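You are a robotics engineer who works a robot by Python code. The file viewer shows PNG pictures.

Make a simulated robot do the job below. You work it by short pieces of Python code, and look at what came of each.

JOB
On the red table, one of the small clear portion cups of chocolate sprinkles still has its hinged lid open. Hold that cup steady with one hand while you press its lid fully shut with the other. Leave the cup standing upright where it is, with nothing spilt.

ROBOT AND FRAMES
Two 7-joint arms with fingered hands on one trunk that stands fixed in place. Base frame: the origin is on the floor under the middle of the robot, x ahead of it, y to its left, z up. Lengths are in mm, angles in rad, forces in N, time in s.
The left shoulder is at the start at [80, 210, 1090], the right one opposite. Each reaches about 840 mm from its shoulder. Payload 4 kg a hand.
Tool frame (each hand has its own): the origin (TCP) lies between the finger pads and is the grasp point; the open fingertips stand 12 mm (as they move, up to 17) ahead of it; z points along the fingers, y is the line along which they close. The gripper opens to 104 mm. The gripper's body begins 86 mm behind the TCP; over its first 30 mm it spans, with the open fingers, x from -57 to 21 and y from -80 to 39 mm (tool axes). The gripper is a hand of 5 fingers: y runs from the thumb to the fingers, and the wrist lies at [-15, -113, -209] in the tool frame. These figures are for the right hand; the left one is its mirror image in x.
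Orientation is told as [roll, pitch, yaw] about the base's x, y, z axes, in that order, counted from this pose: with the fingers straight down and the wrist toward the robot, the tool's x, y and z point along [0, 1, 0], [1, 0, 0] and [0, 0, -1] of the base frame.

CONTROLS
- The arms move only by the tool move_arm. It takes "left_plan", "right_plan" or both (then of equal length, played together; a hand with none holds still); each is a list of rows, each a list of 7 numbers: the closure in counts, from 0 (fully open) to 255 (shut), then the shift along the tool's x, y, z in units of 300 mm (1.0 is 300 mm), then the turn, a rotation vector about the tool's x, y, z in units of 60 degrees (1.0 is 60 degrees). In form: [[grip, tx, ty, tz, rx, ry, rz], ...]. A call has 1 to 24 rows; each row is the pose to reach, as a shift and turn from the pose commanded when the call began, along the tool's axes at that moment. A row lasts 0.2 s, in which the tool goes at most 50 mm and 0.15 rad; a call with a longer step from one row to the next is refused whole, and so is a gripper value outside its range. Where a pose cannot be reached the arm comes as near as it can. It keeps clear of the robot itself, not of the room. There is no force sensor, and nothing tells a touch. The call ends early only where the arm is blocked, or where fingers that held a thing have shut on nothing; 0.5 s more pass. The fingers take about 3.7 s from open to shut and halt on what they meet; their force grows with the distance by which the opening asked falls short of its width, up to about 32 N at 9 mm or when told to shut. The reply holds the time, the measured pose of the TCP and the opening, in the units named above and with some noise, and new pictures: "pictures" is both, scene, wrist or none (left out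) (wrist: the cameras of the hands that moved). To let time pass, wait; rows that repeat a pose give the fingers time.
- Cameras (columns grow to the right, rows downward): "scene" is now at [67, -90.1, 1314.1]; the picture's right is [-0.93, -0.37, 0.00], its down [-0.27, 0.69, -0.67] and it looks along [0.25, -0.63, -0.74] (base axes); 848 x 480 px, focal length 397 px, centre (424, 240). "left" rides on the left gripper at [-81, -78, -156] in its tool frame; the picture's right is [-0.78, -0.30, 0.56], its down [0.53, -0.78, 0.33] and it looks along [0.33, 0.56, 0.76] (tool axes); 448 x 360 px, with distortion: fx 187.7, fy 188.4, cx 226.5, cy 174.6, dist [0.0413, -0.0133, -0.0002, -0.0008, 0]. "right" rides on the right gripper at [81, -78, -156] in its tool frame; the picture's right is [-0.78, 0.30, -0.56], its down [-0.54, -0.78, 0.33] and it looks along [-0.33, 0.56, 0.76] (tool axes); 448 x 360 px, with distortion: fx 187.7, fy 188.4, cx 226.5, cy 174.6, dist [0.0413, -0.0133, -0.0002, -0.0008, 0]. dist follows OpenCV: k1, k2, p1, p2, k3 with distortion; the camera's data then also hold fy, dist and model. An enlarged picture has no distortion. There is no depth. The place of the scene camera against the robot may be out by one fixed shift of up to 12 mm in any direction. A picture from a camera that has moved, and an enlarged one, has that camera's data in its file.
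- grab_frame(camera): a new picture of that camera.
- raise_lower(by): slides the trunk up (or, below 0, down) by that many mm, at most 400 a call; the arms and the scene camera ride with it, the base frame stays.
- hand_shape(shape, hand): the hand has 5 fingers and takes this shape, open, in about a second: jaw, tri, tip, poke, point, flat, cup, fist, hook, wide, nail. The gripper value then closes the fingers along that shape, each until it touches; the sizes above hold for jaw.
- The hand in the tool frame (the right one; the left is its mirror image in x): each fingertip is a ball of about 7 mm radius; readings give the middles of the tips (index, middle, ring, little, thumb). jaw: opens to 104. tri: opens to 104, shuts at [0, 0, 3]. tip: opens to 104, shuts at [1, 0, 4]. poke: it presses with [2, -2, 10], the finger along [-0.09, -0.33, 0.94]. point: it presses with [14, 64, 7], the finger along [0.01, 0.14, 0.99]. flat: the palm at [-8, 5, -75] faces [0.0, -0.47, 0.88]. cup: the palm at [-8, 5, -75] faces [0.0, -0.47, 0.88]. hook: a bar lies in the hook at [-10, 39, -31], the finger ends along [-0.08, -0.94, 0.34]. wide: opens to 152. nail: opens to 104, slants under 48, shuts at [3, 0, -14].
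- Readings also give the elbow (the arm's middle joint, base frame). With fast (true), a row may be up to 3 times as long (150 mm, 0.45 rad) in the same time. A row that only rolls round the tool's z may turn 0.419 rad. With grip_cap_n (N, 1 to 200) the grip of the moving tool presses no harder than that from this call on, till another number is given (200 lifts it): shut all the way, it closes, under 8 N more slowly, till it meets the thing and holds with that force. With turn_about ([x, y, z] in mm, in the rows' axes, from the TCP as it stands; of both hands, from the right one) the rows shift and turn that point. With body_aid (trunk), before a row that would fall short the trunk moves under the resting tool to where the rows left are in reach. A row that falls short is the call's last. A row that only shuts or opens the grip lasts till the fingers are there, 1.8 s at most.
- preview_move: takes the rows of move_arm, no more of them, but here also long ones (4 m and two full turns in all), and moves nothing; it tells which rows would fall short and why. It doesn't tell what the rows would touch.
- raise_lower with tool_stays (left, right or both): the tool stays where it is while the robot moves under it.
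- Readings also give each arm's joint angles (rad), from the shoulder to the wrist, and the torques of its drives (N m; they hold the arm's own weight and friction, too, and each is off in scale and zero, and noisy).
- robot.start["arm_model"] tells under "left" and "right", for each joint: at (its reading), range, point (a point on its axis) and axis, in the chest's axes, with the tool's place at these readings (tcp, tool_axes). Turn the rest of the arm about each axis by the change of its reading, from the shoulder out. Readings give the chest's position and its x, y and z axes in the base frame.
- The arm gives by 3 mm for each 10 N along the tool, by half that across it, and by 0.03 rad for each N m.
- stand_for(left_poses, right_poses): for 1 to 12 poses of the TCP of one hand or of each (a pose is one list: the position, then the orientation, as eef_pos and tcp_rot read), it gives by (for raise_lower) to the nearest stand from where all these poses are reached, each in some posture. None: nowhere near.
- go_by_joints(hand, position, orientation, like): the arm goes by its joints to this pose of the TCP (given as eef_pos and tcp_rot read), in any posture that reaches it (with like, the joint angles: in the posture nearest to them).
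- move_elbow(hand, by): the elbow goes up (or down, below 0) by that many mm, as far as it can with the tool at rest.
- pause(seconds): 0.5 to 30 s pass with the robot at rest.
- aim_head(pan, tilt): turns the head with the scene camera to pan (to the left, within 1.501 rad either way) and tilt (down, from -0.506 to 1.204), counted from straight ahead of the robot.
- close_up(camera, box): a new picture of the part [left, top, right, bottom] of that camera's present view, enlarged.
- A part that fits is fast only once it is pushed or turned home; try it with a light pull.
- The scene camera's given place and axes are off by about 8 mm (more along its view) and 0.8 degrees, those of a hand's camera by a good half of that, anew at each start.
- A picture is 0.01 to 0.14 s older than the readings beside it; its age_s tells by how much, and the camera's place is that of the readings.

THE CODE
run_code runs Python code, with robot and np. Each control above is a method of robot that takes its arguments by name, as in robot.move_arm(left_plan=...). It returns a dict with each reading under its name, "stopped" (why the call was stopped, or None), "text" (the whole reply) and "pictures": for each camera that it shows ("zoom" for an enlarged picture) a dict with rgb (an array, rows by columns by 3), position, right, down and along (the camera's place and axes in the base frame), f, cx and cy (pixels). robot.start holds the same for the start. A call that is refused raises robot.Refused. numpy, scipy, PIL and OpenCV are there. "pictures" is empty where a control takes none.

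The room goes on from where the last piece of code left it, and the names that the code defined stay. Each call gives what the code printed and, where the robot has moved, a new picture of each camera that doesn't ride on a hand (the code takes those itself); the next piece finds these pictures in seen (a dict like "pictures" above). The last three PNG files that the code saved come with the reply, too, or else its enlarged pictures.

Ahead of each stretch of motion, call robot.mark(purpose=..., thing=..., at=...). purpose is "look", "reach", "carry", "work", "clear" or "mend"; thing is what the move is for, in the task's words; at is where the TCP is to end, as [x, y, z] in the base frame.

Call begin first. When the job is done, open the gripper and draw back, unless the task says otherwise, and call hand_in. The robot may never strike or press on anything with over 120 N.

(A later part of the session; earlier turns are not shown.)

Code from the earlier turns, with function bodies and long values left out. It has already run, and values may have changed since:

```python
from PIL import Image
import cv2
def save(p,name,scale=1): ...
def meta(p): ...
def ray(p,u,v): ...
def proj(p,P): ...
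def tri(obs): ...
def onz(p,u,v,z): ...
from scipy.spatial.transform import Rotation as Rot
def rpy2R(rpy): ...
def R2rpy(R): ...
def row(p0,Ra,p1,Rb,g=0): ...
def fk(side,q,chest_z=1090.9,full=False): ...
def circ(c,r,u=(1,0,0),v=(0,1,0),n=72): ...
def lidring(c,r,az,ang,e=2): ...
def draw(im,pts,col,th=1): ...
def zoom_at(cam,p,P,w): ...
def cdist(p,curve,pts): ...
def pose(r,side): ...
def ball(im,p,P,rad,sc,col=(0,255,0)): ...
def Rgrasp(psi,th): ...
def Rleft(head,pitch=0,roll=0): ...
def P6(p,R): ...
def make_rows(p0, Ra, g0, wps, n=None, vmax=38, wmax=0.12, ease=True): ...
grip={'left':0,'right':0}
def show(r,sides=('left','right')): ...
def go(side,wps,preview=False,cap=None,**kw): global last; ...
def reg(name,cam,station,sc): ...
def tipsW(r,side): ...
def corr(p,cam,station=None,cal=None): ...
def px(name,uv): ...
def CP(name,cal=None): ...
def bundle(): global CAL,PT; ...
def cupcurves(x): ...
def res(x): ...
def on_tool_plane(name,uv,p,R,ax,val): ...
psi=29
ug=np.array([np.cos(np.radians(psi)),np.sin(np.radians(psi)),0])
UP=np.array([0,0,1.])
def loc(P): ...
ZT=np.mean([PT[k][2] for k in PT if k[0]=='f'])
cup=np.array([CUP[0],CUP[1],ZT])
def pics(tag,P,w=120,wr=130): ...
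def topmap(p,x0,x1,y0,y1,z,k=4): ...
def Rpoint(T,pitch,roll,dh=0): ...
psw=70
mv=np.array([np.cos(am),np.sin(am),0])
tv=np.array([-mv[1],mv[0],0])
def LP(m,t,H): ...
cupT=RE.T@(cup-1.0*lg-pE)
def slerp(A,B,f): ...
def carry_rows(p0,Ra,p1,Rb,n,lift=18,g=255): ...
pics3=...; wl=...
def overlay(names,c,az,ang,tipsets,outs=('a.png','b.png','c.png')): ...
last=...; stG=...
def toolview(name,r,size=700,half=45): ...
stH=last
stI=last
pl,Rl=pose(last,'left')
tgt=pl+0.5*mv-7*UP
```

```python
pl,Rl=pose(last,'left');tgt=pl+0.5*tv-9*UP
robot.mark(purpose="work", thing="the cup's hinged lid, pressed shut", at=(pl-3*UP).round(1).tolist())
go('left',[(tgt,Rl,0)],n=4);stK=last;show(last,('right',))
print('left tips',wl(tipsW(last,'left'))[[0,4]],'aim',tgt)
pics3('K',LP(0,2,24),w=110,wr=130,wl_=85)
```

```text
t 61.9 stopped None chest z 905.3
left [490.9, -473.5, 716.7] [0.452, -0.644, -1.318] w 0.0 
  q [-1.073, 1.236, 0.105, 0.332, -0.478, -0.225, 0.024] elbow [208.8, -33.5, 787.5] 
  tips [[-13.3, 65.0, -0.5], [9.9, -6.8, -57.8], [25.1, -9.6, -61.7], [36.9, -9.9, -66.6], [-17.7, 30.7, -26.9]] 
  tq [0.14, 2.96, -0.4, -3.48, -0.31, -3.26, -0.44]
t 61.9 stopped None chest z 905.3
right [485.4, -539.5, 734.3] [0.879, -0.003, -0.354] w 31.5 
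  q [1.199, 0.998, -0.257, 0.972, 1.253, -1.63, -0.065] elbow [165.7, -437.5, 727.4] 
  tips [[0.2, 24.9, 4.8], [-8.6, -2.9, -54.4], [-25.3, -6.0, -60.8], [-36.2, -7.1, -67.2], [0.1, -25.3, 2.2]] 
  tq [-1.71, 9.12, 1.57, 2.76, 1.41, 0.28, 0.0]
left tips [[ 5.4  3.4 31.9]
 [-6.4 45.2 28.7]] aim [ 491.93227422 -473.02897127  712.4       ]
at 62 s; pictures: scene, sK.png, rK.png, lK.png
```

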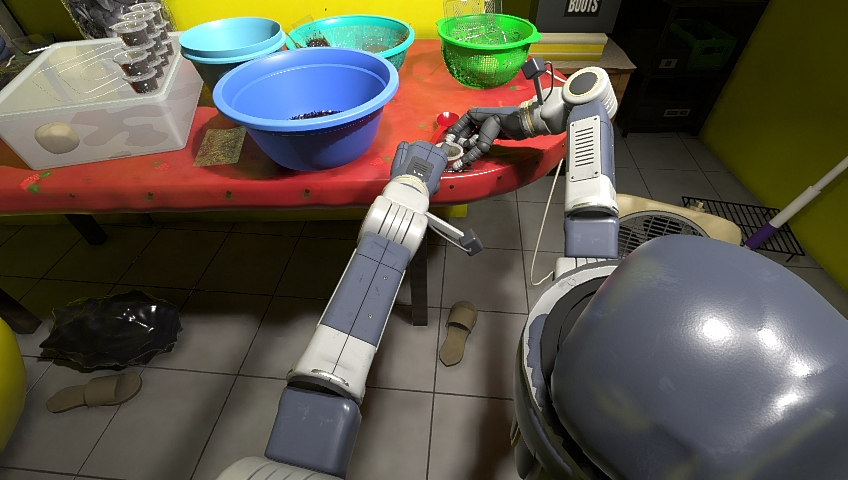

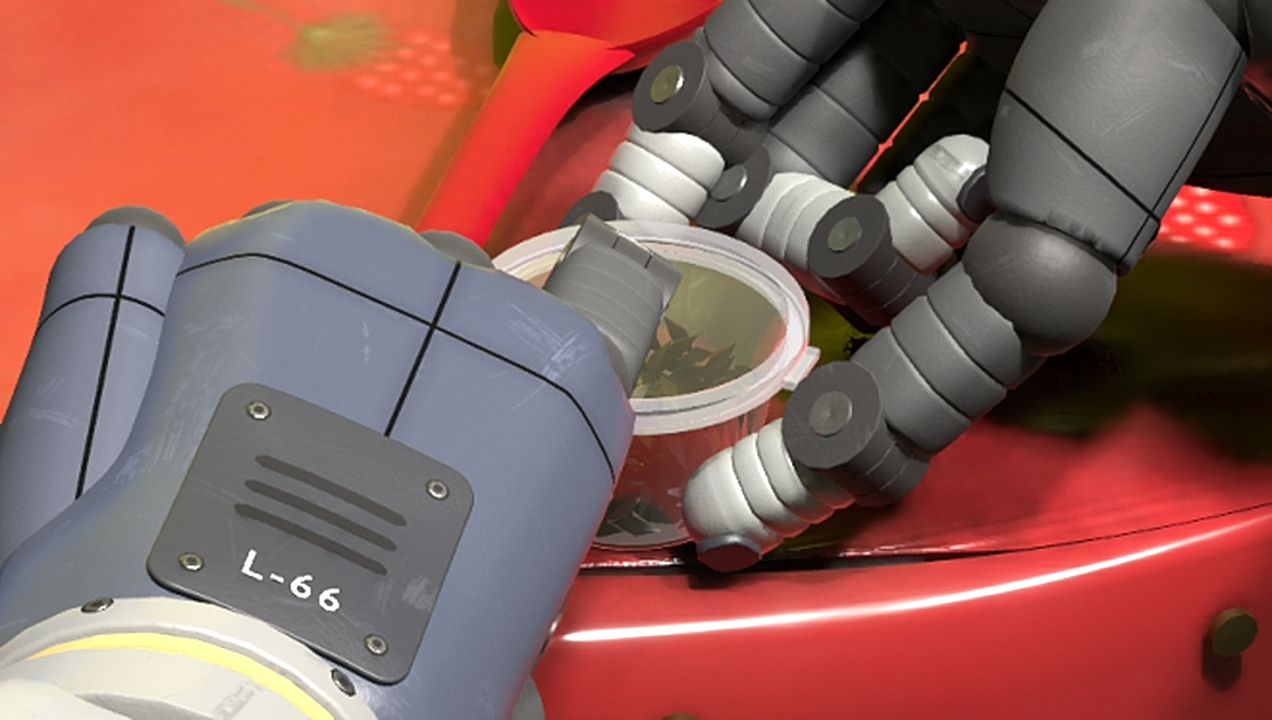

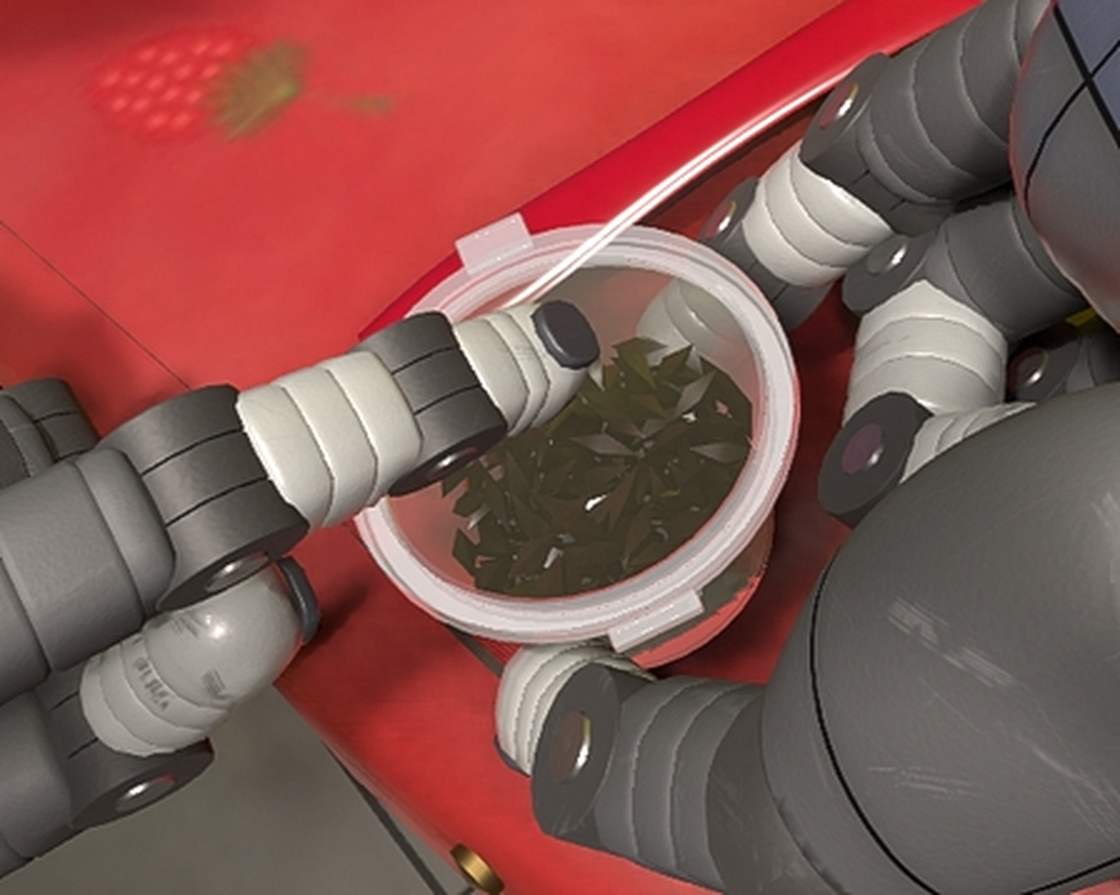

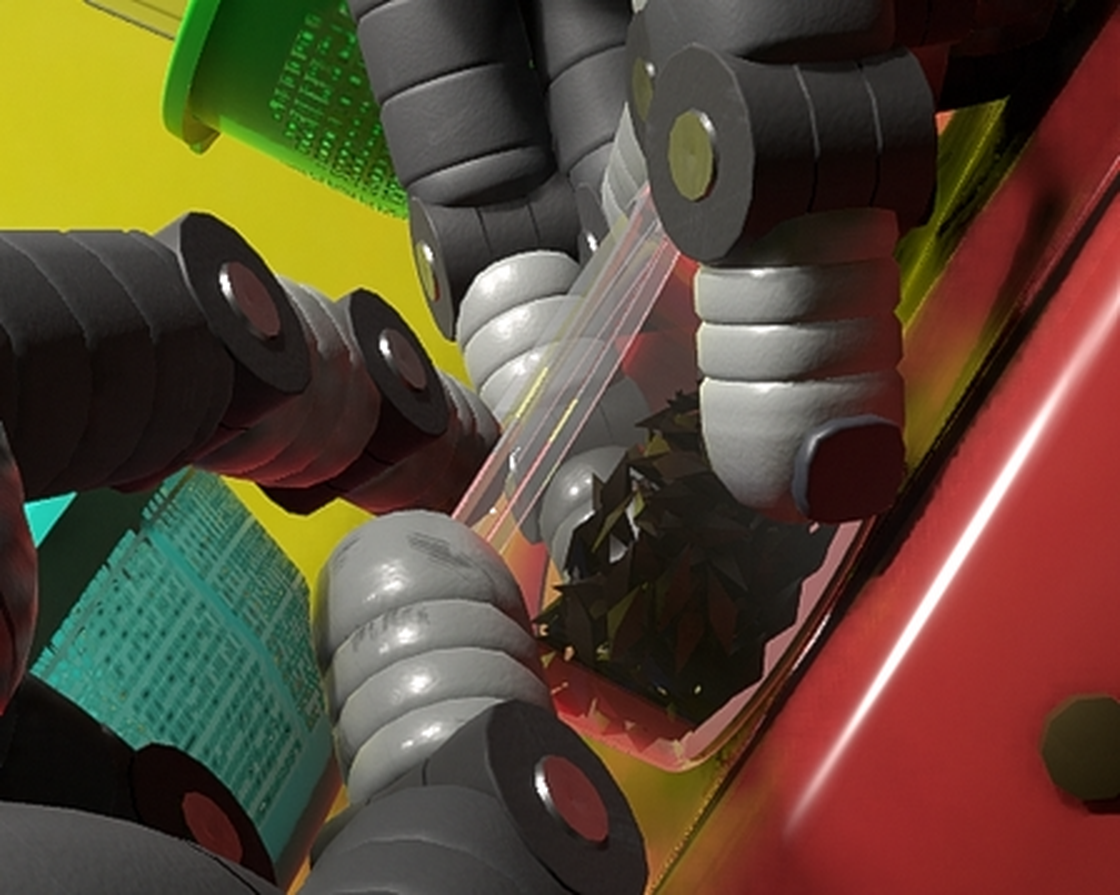

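```python
l=robot.grab_frame(camera='left')['pictures']['left']
o,d=ray(lK,*px('lK',(570,380)));lKz=zoom_at('left',l,o+200*d,42)
def upright(p,cam,P,half=32,k=18,hh=16):
    q=corr(p,cam);d=P-q['position'];d/=np.linalg.norm(d);r=np.cross(d,UP);r/=np.linalg.norm(r);u=np.cross(r,d)
    A,B=np.meshgrid(np.arange(-half,half,1/k),np.arange(hh,-hh,-1/k));uv=proj(q,P+A.ravel()[:,None]*r+B.ravel()[:,None]*u).astype(np.float32)
    return cv2.remap(p['rgb'],uv[:,0].reshape(A.shape),uv[:,1].reshape(A.shape),cv2.INTER_CUBIC)
o,d=ray(CP('lK'),*px('lK',(570,380)));D=np.linalg.norm(LP(0,0,28)-o);print(D,wl(o))
Image.fromarray(upright(lKz,'left',o+D*d)).save('a.png')
# lid angle from the tab in the right camera (cup fixed in that hand)
for n,r,tab,hin in (('rG',stG,((468,215),(528,190)),((633,615),(705,578))),('rH',stH,((448,224),(514,196)),((620,655),(703,615))),('rI',stI,((456,241),(522,212)),((618,652),(702,612))),('rK',stK,((455,241),(522,213)),((620,650),(703,610)))):
    q=CP(n);hp=np.mean([onz(q,*px(n,u),ZT+28) for u in hin],0)
    o,d=ray(q,*px(n,np.mean(tab,0)));
    print(n,wl(hp),[ (H,np.round(np.linalg.norm(o+d*(ZT+H-o[2])/d[2]-hp),1),wl(o+d*(ZT+H-o[2])/d[2])[1]) for H in (28,30,32,34)])
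s=robot.grab_frame(camera='scene')['pictures']['scene']
zz=robot.close_up(camera='scene',box=[100,38,180,96])['pictures']['zoom'];save(zz,'b.png',1.5)
```

```text
221.97608894710194 [-104.5  195.6   38.7]
rG [-28.1  -0.8  28. ] [(28, np.float64(69.2), np.float64(-0.6)), (30, np.float64(67.3), np.float64(-0.7)), (32, np.float64(65.5), np.float64(-0.8)), (34, np.float64(63.7), np.float64(-0.9))]
rH [-28.1  -0.8  28. ] [(28, np.float64(63.5), np.float64(-1.2)), (30, np.float64(61.7), np.float64(-1.3)), (32, np.float64(59.9), np.float64(-1.4)), (34, np.float64(58.2), np.float64(-1.4))]
rI [-27.9  -0.6  28. ] [(28, np.float64(60.1), np.float64(-1.0)), (30, np.float64(58.3), np.float64(-1.1)), (32, np.float64(56.6), np.float64(-1.2)), (34, np.float64(55.0), np.float64(-1.3))]
rK [-27.5  -0.6  28. ] [(28, np.float64(60.2), np.float64(-0.9)), (30, np.float64(58.4), np.float64(-1.0)), (32, np.float64(56.7), np.float64(-1.1)), (34, np.float64(55.1), np.float64(-1.2))]
at 62 s; pictures: a.png, b.png
```

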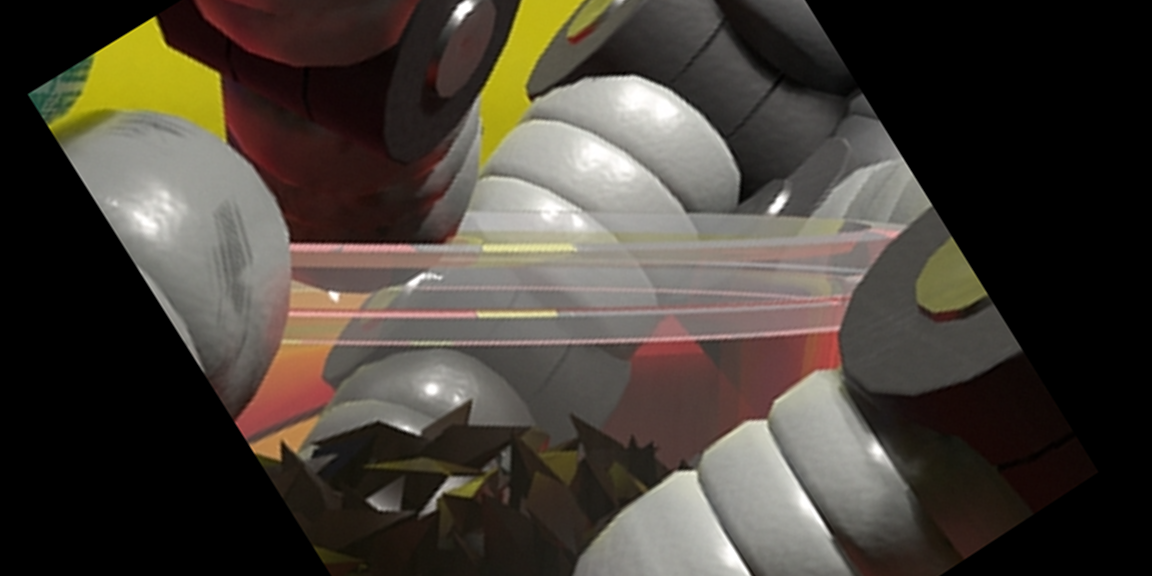

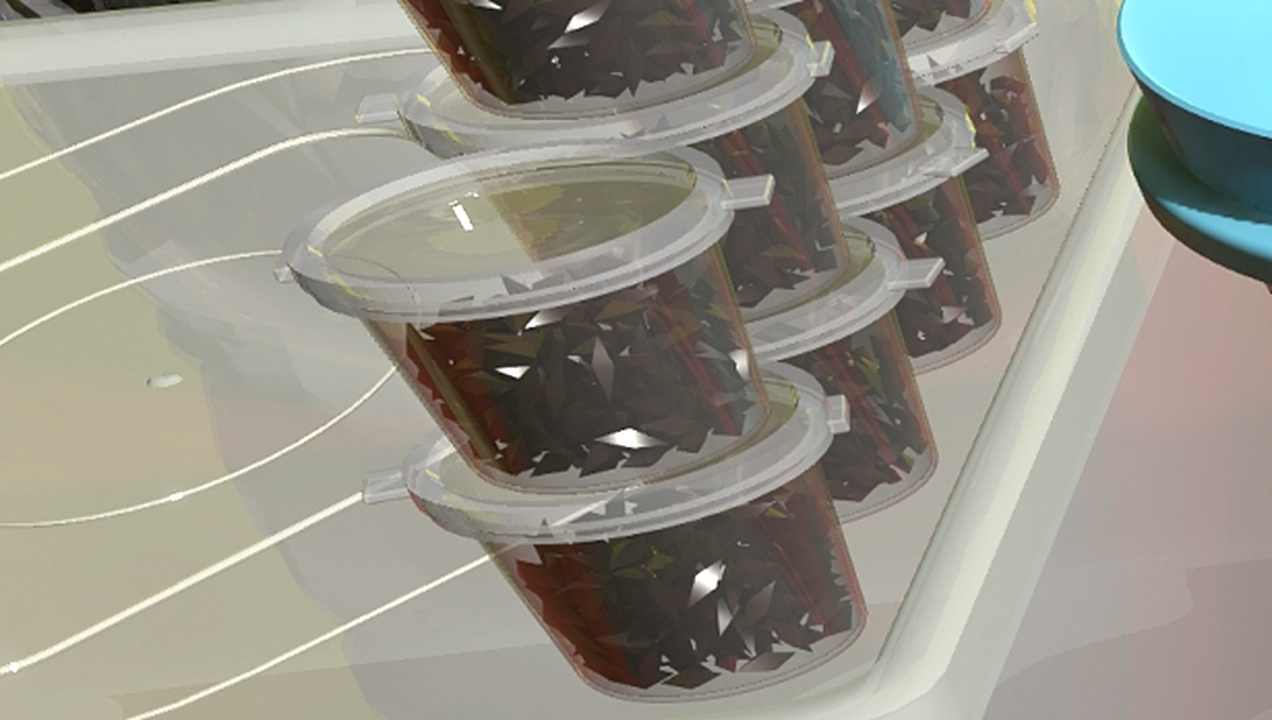

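```python
pl,Rl=pose(last,'left');Rc=pose(stG,'left')[1]
# the commanded pose lies about 20 mm under the measured one
lr=make_rows(pl,Rc,0,[(pl+30*UP,Rc,0),(pl+55*UP+45*tv-8*mv,Rc,0)],vmax=14)
robot.mark(purpose="clear", thing="the cup's shut lid", at=(pl+35*UP+45*tv-8*mv).round(1).tolist())
last=robot.move_arm(left_plan=lr);show(last);stM=last
pics3('M',LP(0,0,20),w=110,wr=130,wl_=70)
```

```text
t 64.6 stopped None chest z 904.3
left [470.7, -429.8, 754.9] [0.449, -0.584, -1.313] w 0.0 
  q [-1.103, 1.066, 0.119, 0.831, -0.229, -0.593, -0.269] elbow [190.6, -16.7, 740.2] 
  tips [[-13.1, 62.9, -0.1], [9.9, -6.8, -57.8], [25.1, -9.6, -61.7], [36.9, -9.9, -66.6], [-17.7, 30.7, -26.9]] 
  tq [0.48, 15.7, -1.02, 6.1, -0.07, 1.33, 0.03]
right [485.8, -540.1, 733.5] [0.879, -0.001, -0.354] w 30.7 
  q [1.201, 0.998, -0.257, 0.981, 1.253, -1.634, -0.059] elbow [160.5, -438.1, 723.4] 
  tips [[-0.4, 23.8, 3.9], [-8.5, -2.3, -56.2], [-25.2, -5.8, -62.6], [-37.4, -7.6, -68.7], [-0.1, -24.2, 2.7]] 
  tq [-1.64, 9.52, 1.63, 2.74, 1.32, 0.66, -0.06]
at 65 s; pictures: scene, sM.png, rM.png, lM.png
```

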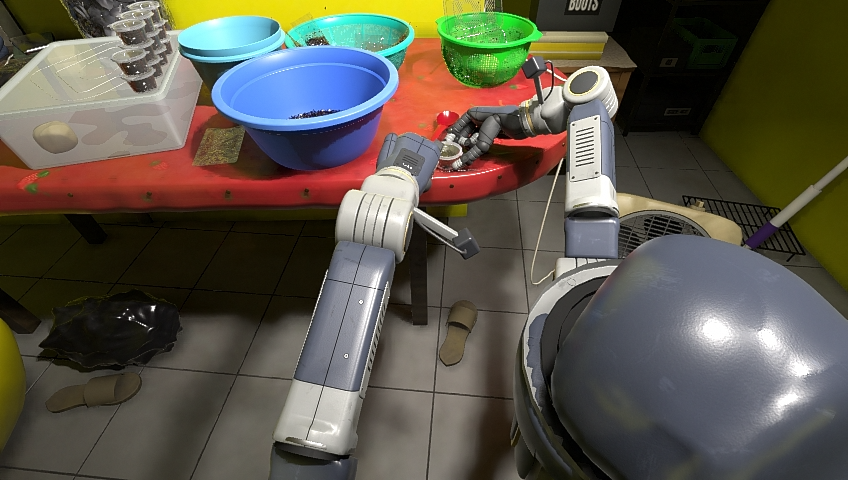

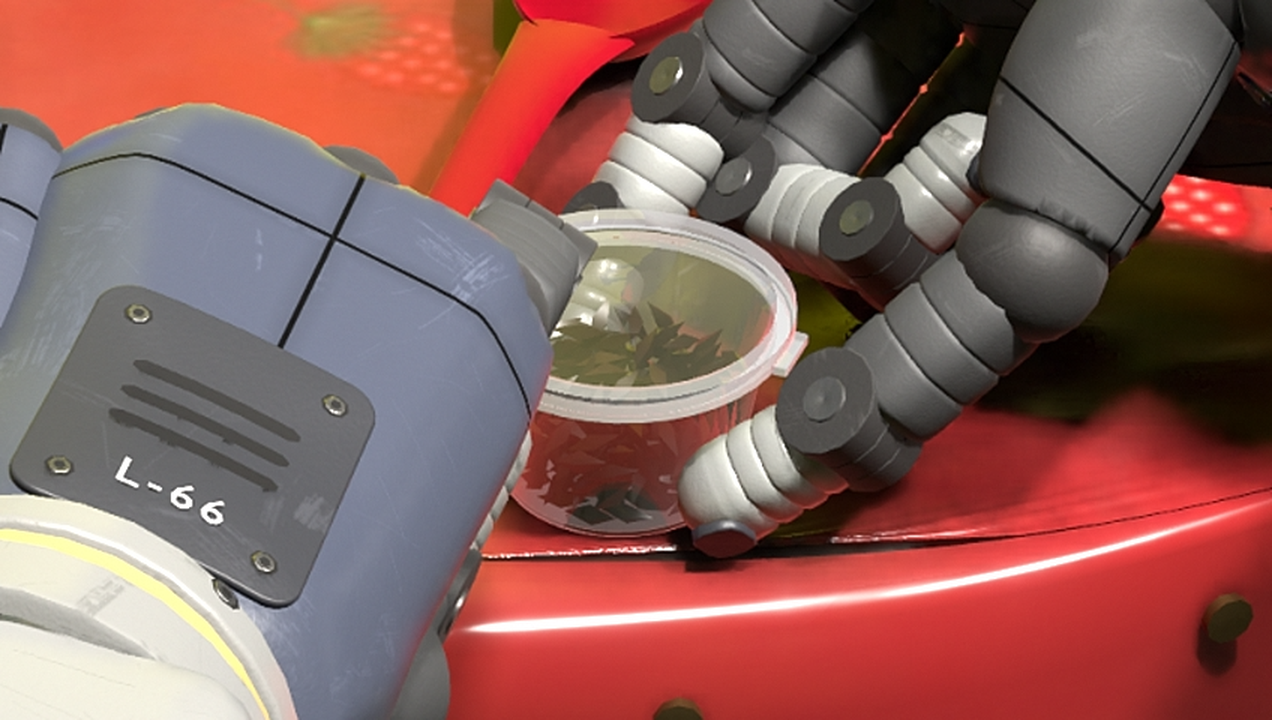

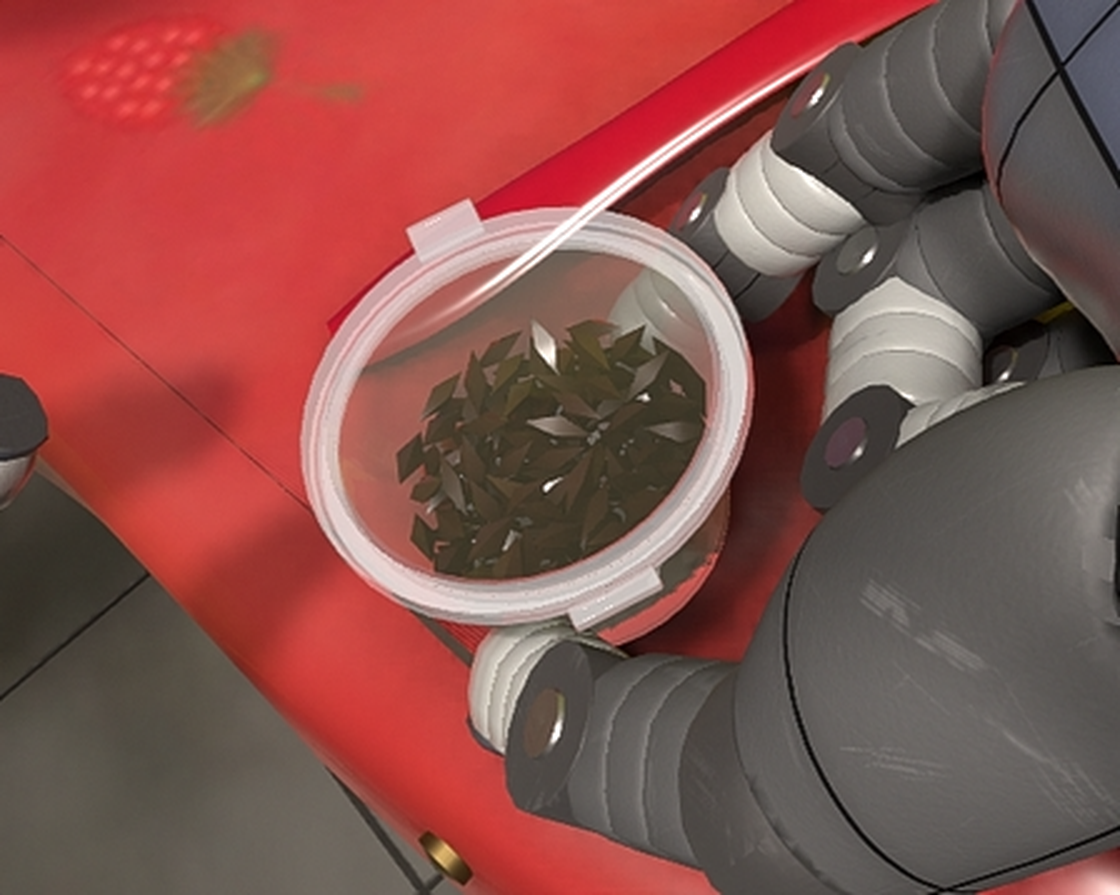

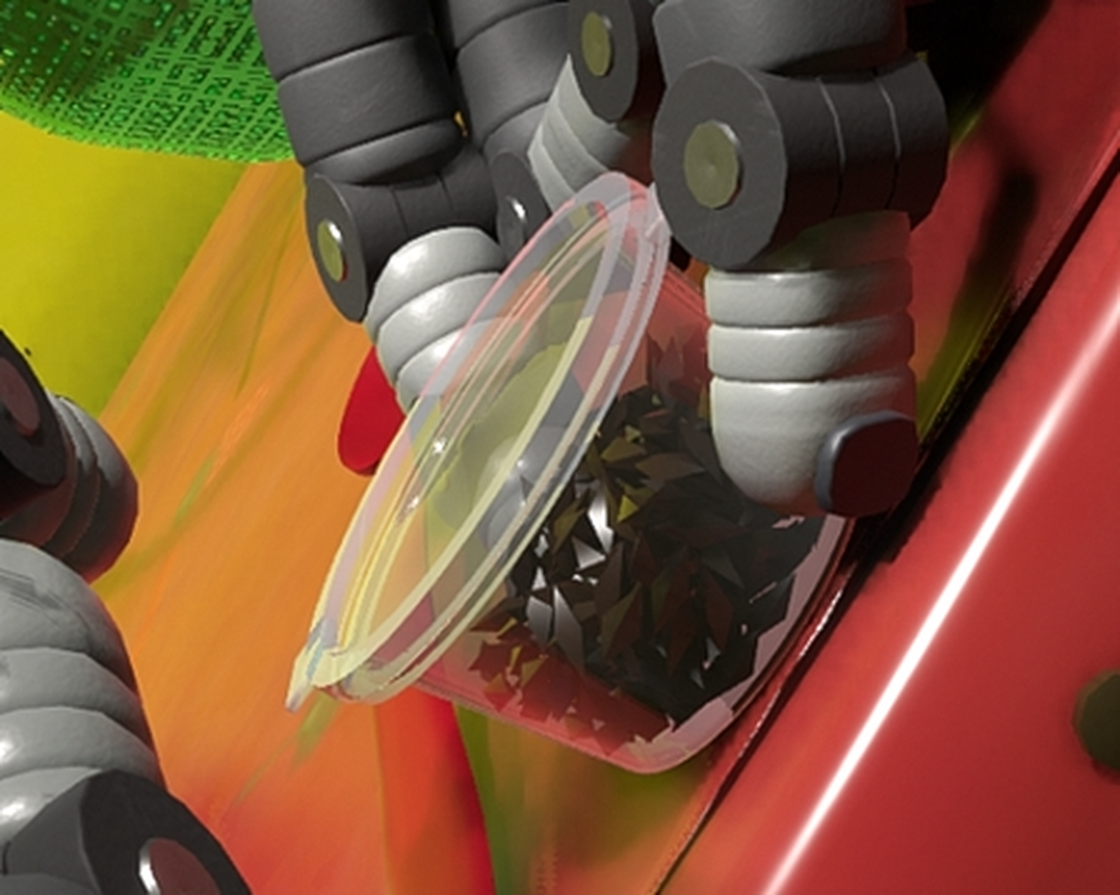

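```python
pics3('N',LP(0,0,20),w=110,wr=130,wl_=70)
Image.fromarray(np.hstack([toolview('rK',stK,500),toolview('rM',stM,500),toolview('rN',stM,500)])).save('a.png')
o,d=ray(CP('lN'),*px('lN',(490,440)));D=np.linalg.norm(LP(0,0,28)-o)
Image.fromarray(upright(lN,'left',o+D*d-10*UP,half=38,k=16,hh=24)).save('b.png')
q=CP('rM');hp=np.mean([onz(q,*px('rM',u),ZT+28) for u in ((579,630),(662,587))],0);o,d=ray(q,*px('rM',np.mean(((407,230),(470,199)),0)))
print(wl(hp),[(H,np.linalg.norm(o+d*(ZT+H-o[2])/d[2]-hp).round(1),wl(o+d*(ZT+H-o[2])/d[2])) for H in (28,30)])
```

```text
[-25.9   0.4  28. ] [(28, np.float64(60.5), array([34.7,  1.9, 28. ])), (30, np.float64(58.7), array([32.8,  1.7, 30. ]))]
at 65 s; pictures: lN.png, a.png, b.png
```

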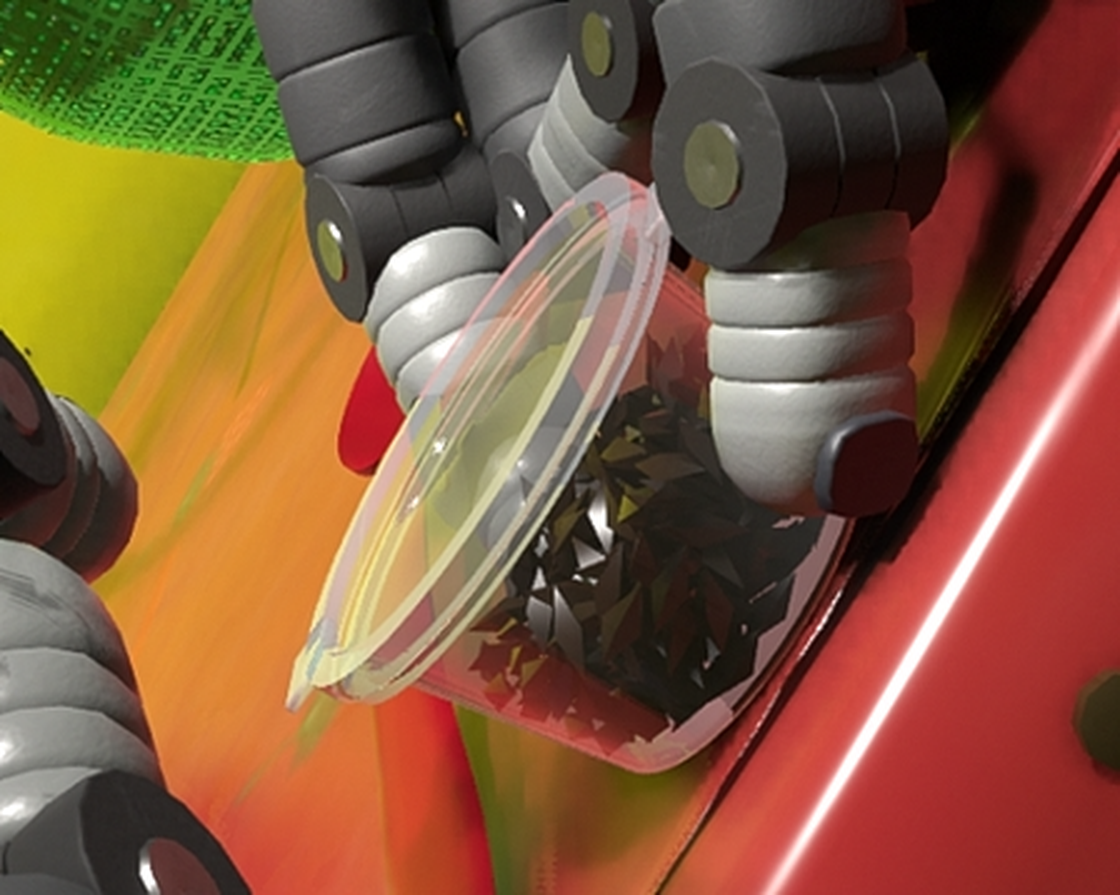

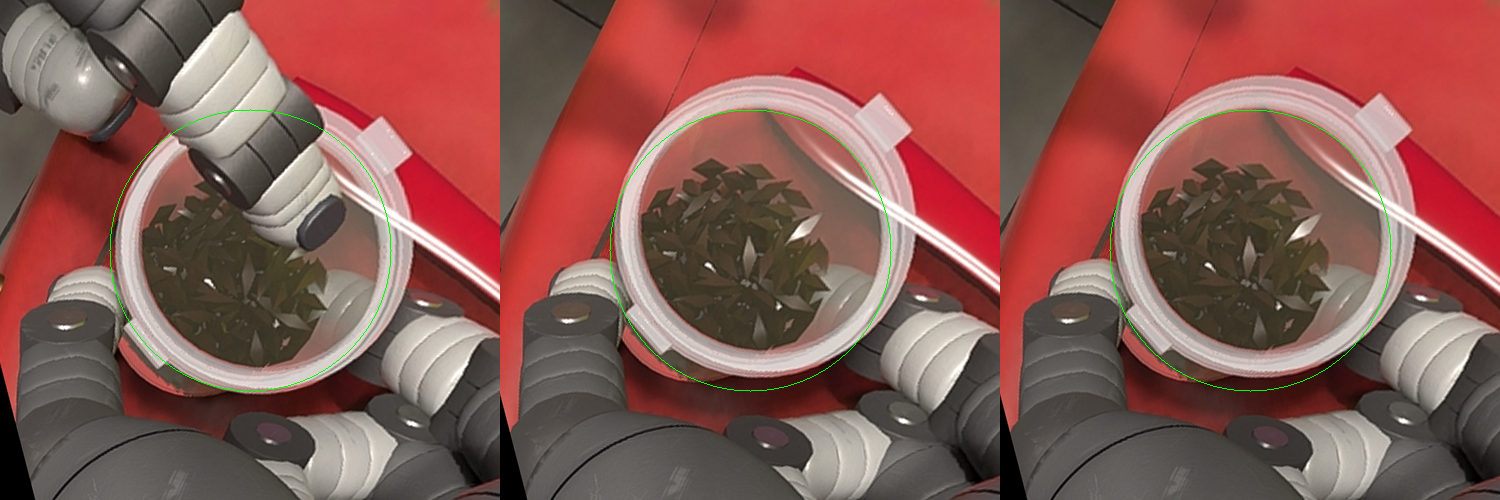

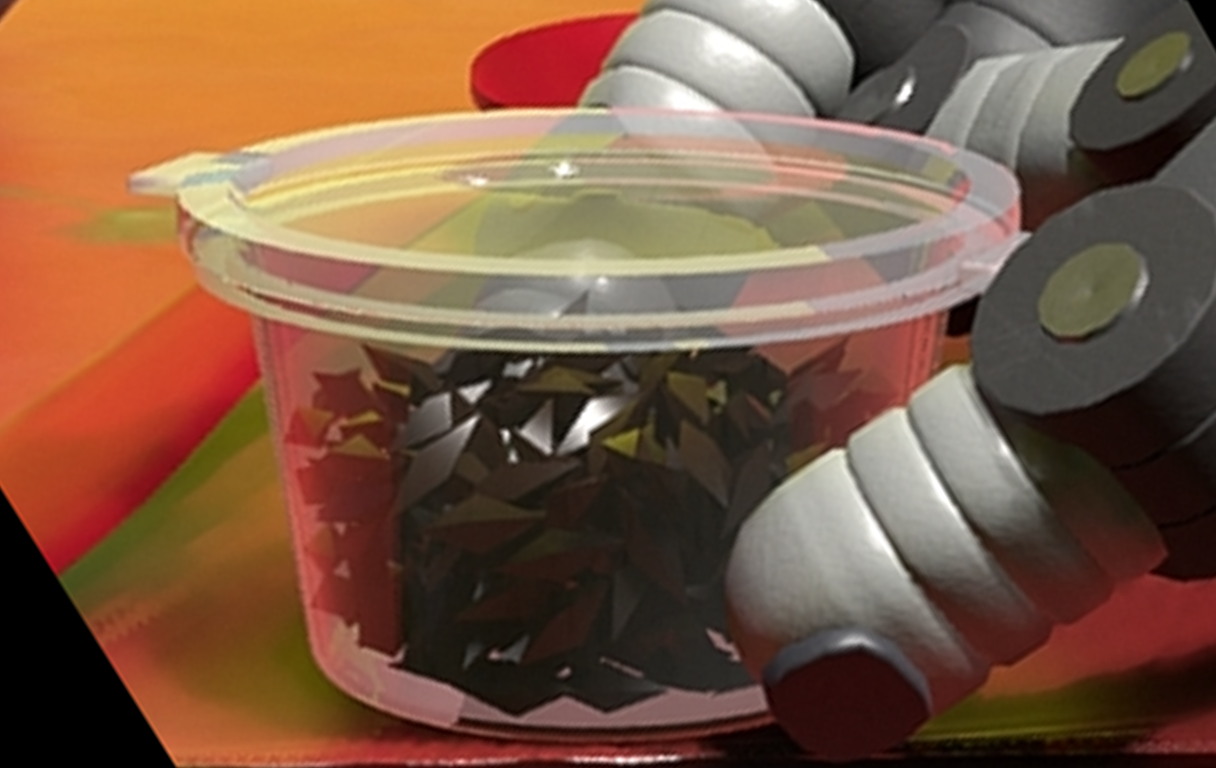

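```python
pM,RM=pose(last,'right');pl,Rl=pose(last,'left')
Rb=Rot.from_rotvec([0,0,np.radians(psi-psw)]).as_matrix()@RM
pb=cup-Rb@cupT-2*ug;pb[2]=pM[2]+0.3
N=16;rr=carry_rows(pM,RM,pb,Rb,N,lift=13)
lr=make_rows(pl,Rl,0,[([400,-260,810],Rot.from_rotvec([0,0,0.1]).as_matrix()@Rl,0)],n=N)
t=robot.preview_move(left_plan=lr,right_plan=rr)['text'];print(t[:120],pb)
if t.startswith('every row'):
    robot.mark(purpose="carry", thing="the shut portion cup, back to its place", at=pb.round(1).tolist())
    last=robot.move_arm(left_plan=lr,right_plan=rr);show(last);stP=last
    print(loc(tipsW(last,'right'))[[0,4]])
    pics('P',cup-15*ug+[0,0,30])
```

```text
every row is in reach
left fingertips at the last pose, as now bent (base frame): [[406.0, -318.0, 839.0], [370.0, -232. [ 491.56464864 -740.84779897  733.8       ]
t 69.0 stopped None chest z 905.8
left [399.2, -259.8, 809.9] [0.443, -0.587, -1.209] w 0.0 
  q [-1.157, 0.71, 0.136, 1.756, -0.248, -1.159, -0.309] elbow [151.3, 42.6, 666.9] 
  tips [[-13.1, 62.9, -0.1], [9.9, -6.8, -57.8], [25.1, -9.6, -61.7], [36.9, -9.9, -66.6], [-17.7, 30.7, -26.9]] 
  tq [0.39, 11.74, -0.61, 4.04, -0.05, 1.27, 0.04]
right [493.6, -740.8, 732.4] [0.88, -0.005, -1.066] w 31.5 
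  q [1.264, 1.152, -0.237, 0.674, 1.021, -1.112, 0.166] elbow [159.6, -468.9, 764.9] 
  tips [[-0.4, 23.8, 3.9], [-9.9, -1.8, -56.3], [-24.6, -5.9, -63.2], [-36.5, -6.3, -68.7], [2.1, -24.5, 3.2]] 
  tq [-1.45, 10.02, 0.9, 3.12, 0.92, 0.61, 0.01]
[[ -2.3 -24.3  10.2]
 [ -1.2  24.   12.3]]
at 69 s; pictures: scene, sP.png, rP.png
```

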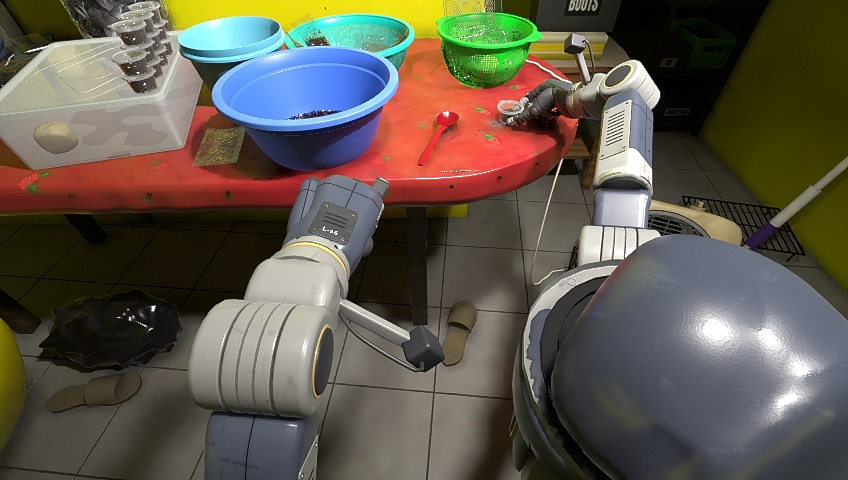

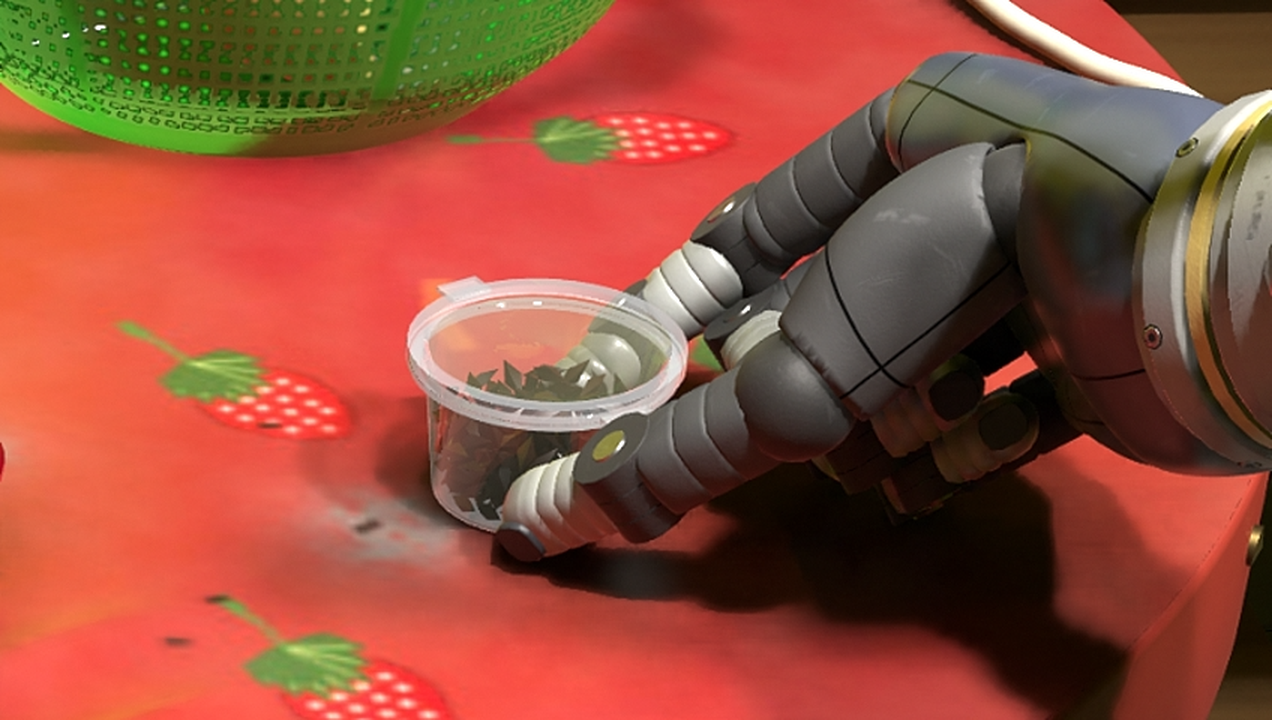

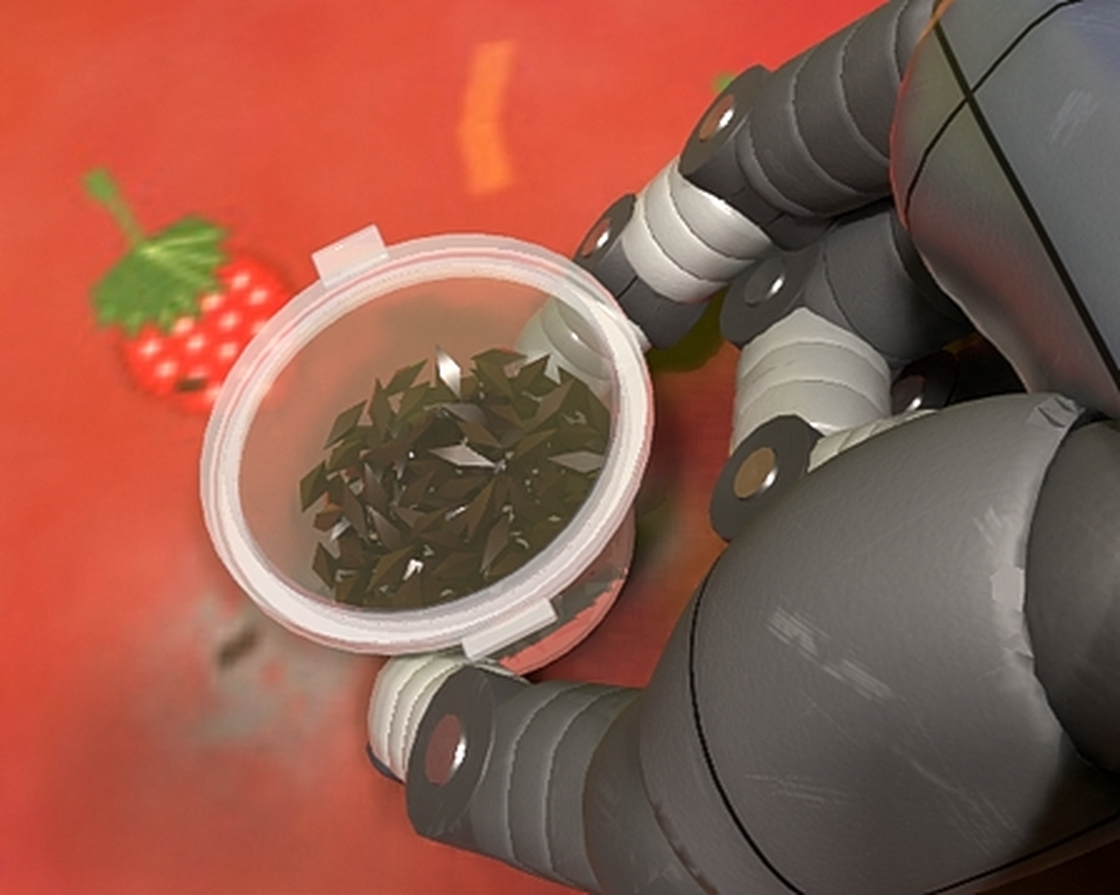

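```python
pP,RP=pose(last,'right');end=np.array([395,-745,835.])
rows=[[80,0,0,0,0,0,0]]+make_rows(pP,RP,80,[(pP-RP[:,2]*50,RP,30),(end,RP,0)],vmax=22)
t=robot.preview_move(right_plan=rows)['text'];print(t[:100])
if t.startswith('every row'):
    robot.mark(purpose="clear", thing="the shut portion cup", at=end.tolist())
    last=robot.move_arm(right_plan=rows);grip['right']=0;show(last,('right',))
    pics('Q',cup+[0,0,20],w=80,wr=70)
    sQ2=robot.close_up(camera='scene',box=[330,20,620,215])['pictures']['zoom'];save(sQ2,'sQ2.png',1.5)
```

```text
every row is in reach
right fingertips at the last pose, as now bent (base frame): [[409.0, -764.0, 
t 72.6 stopped None chest z 905.8
right [394.6, -744.6, 833.3] [0.879, -0.003, -1.069] w 101.1 
  q [1.442, 1.243, -0.185, 0.864, 1.031, -1.421, 0.272] elbow [113.8, -486.5, 789.1] 
  tips [[0.0, 55.9, 2.3], [-8.3, -3.2, -46.9], [-24.8, -7.1, -55.5], [-37.2, -8.9, -60.7], [-0.4, -59.9, 1.7]] 
  tq [-1.77, 11.19, 1.65, 2.76, 1.27, 1.12, -0.12]
at 73 s; pictures: scene, sQ.png, rQ.png, sQ2.png
```

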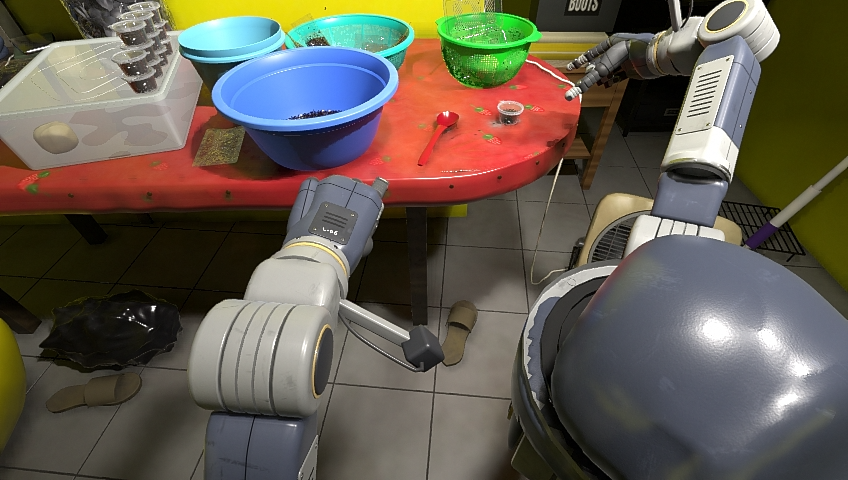

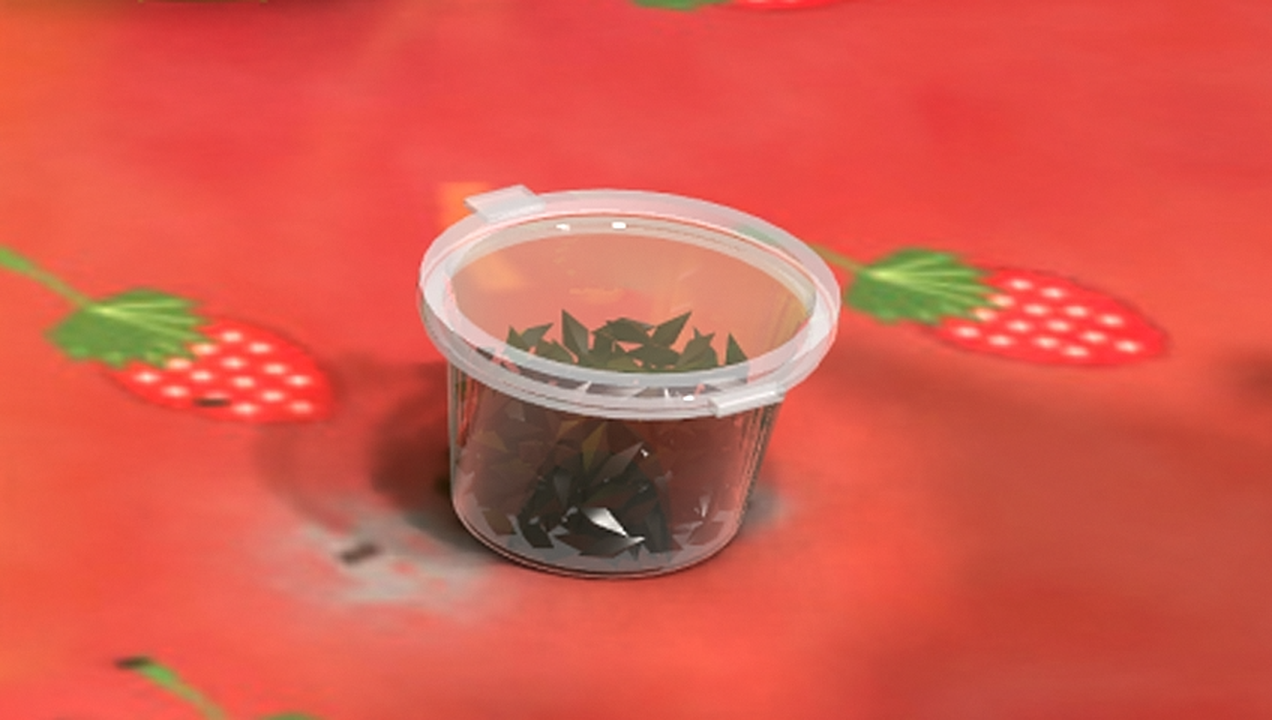

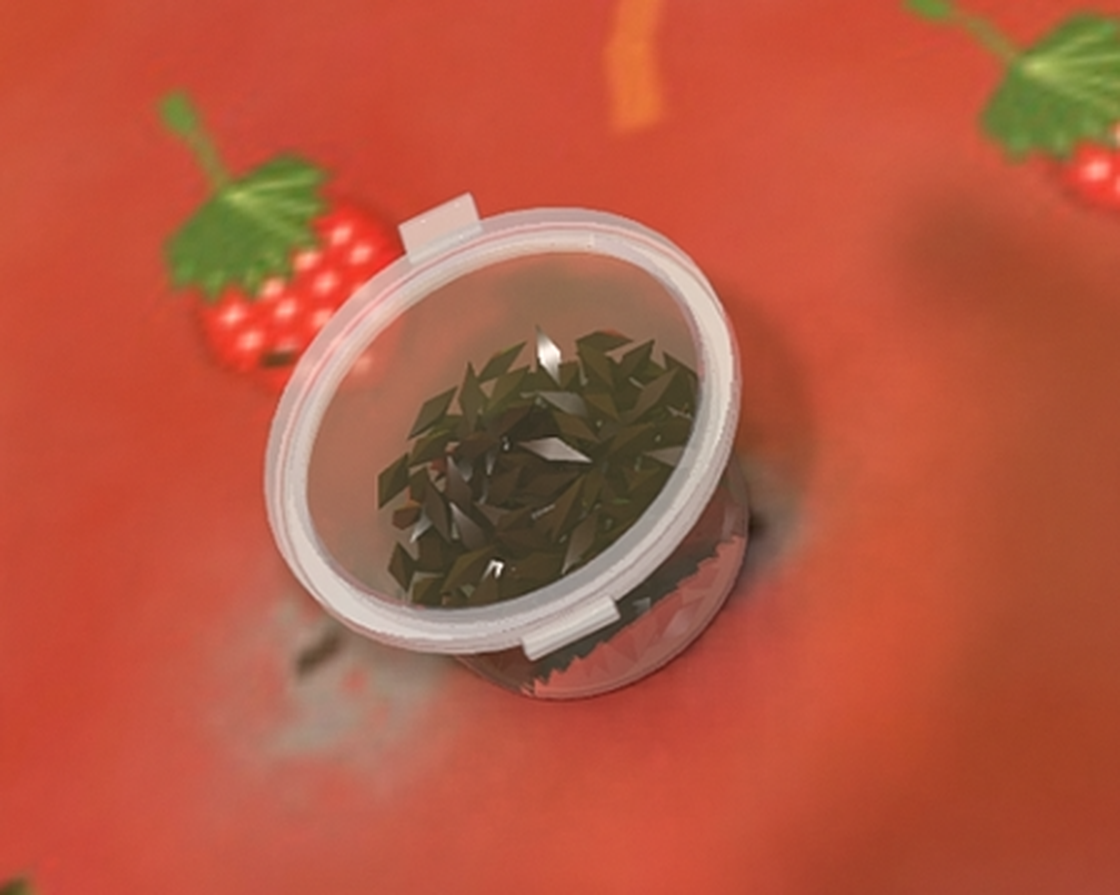

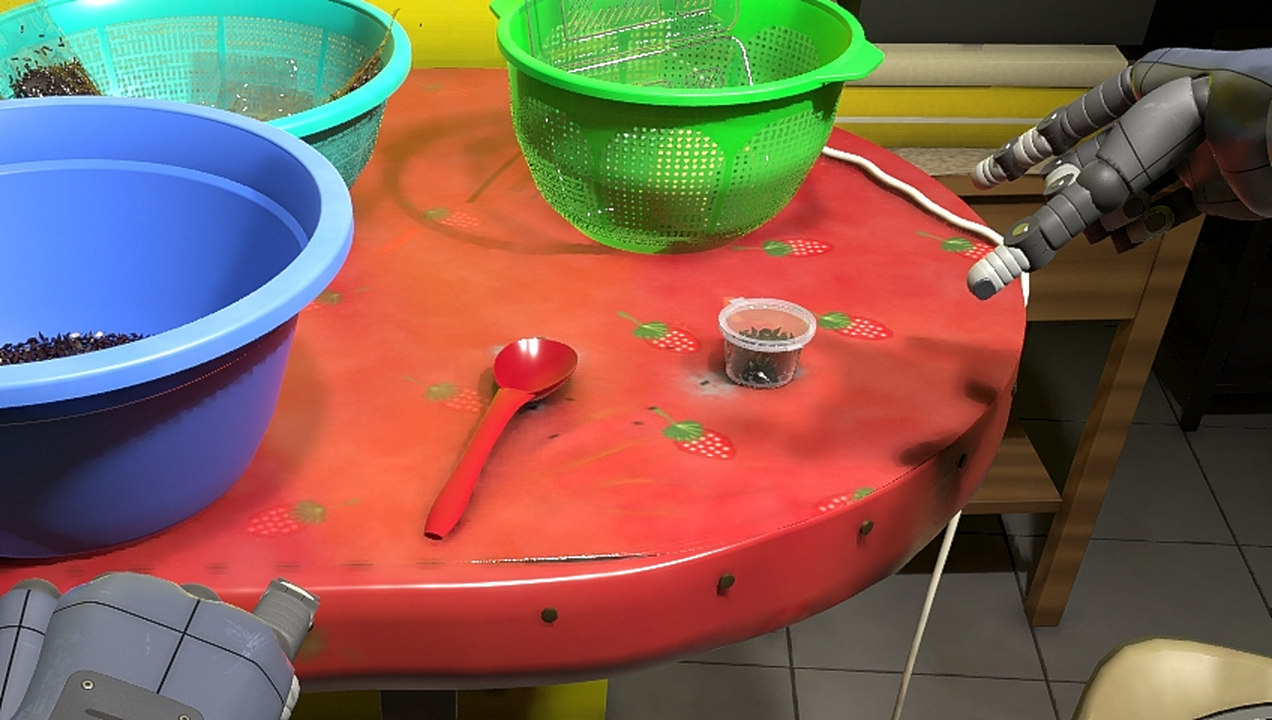

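```python
T=lambda a,b: tri([(CP('sQ'),*px('sQ',a)),(CP('rQ'),*px('rQ',b))])[0]
tab=(T((465,199),(399,225))+T((522,185),(470,193)))/2;hin=(T((718,410),(528,652))+T((783,394),(617,612)))/2
c=T((630,290),(503,425))
print('tab H',tab[2]-ZT,'hinge H',hin[2]-ZT,'shift',(c-cup)[:2],'hinge az',np.degrees(np.arctan2(*(hin-tab)[1::-1])))
print('spoon end',onz(corr(sQ2,'scene'),433/1.5,537/1.5,PT['spoon'][2])-PT['spoon'])
```

```text
tab H 30.13129684555031 hinge H 28.60053902004404 shift [-0.13072148  3.3615066 ] hinge az 158.75173321922495
spoon end [0.36522857 0.50339503 0.        ]
at 73 s; pictures: none, as the robot has not moved
```

Request:
hand_in()

```text
Handed in.
```

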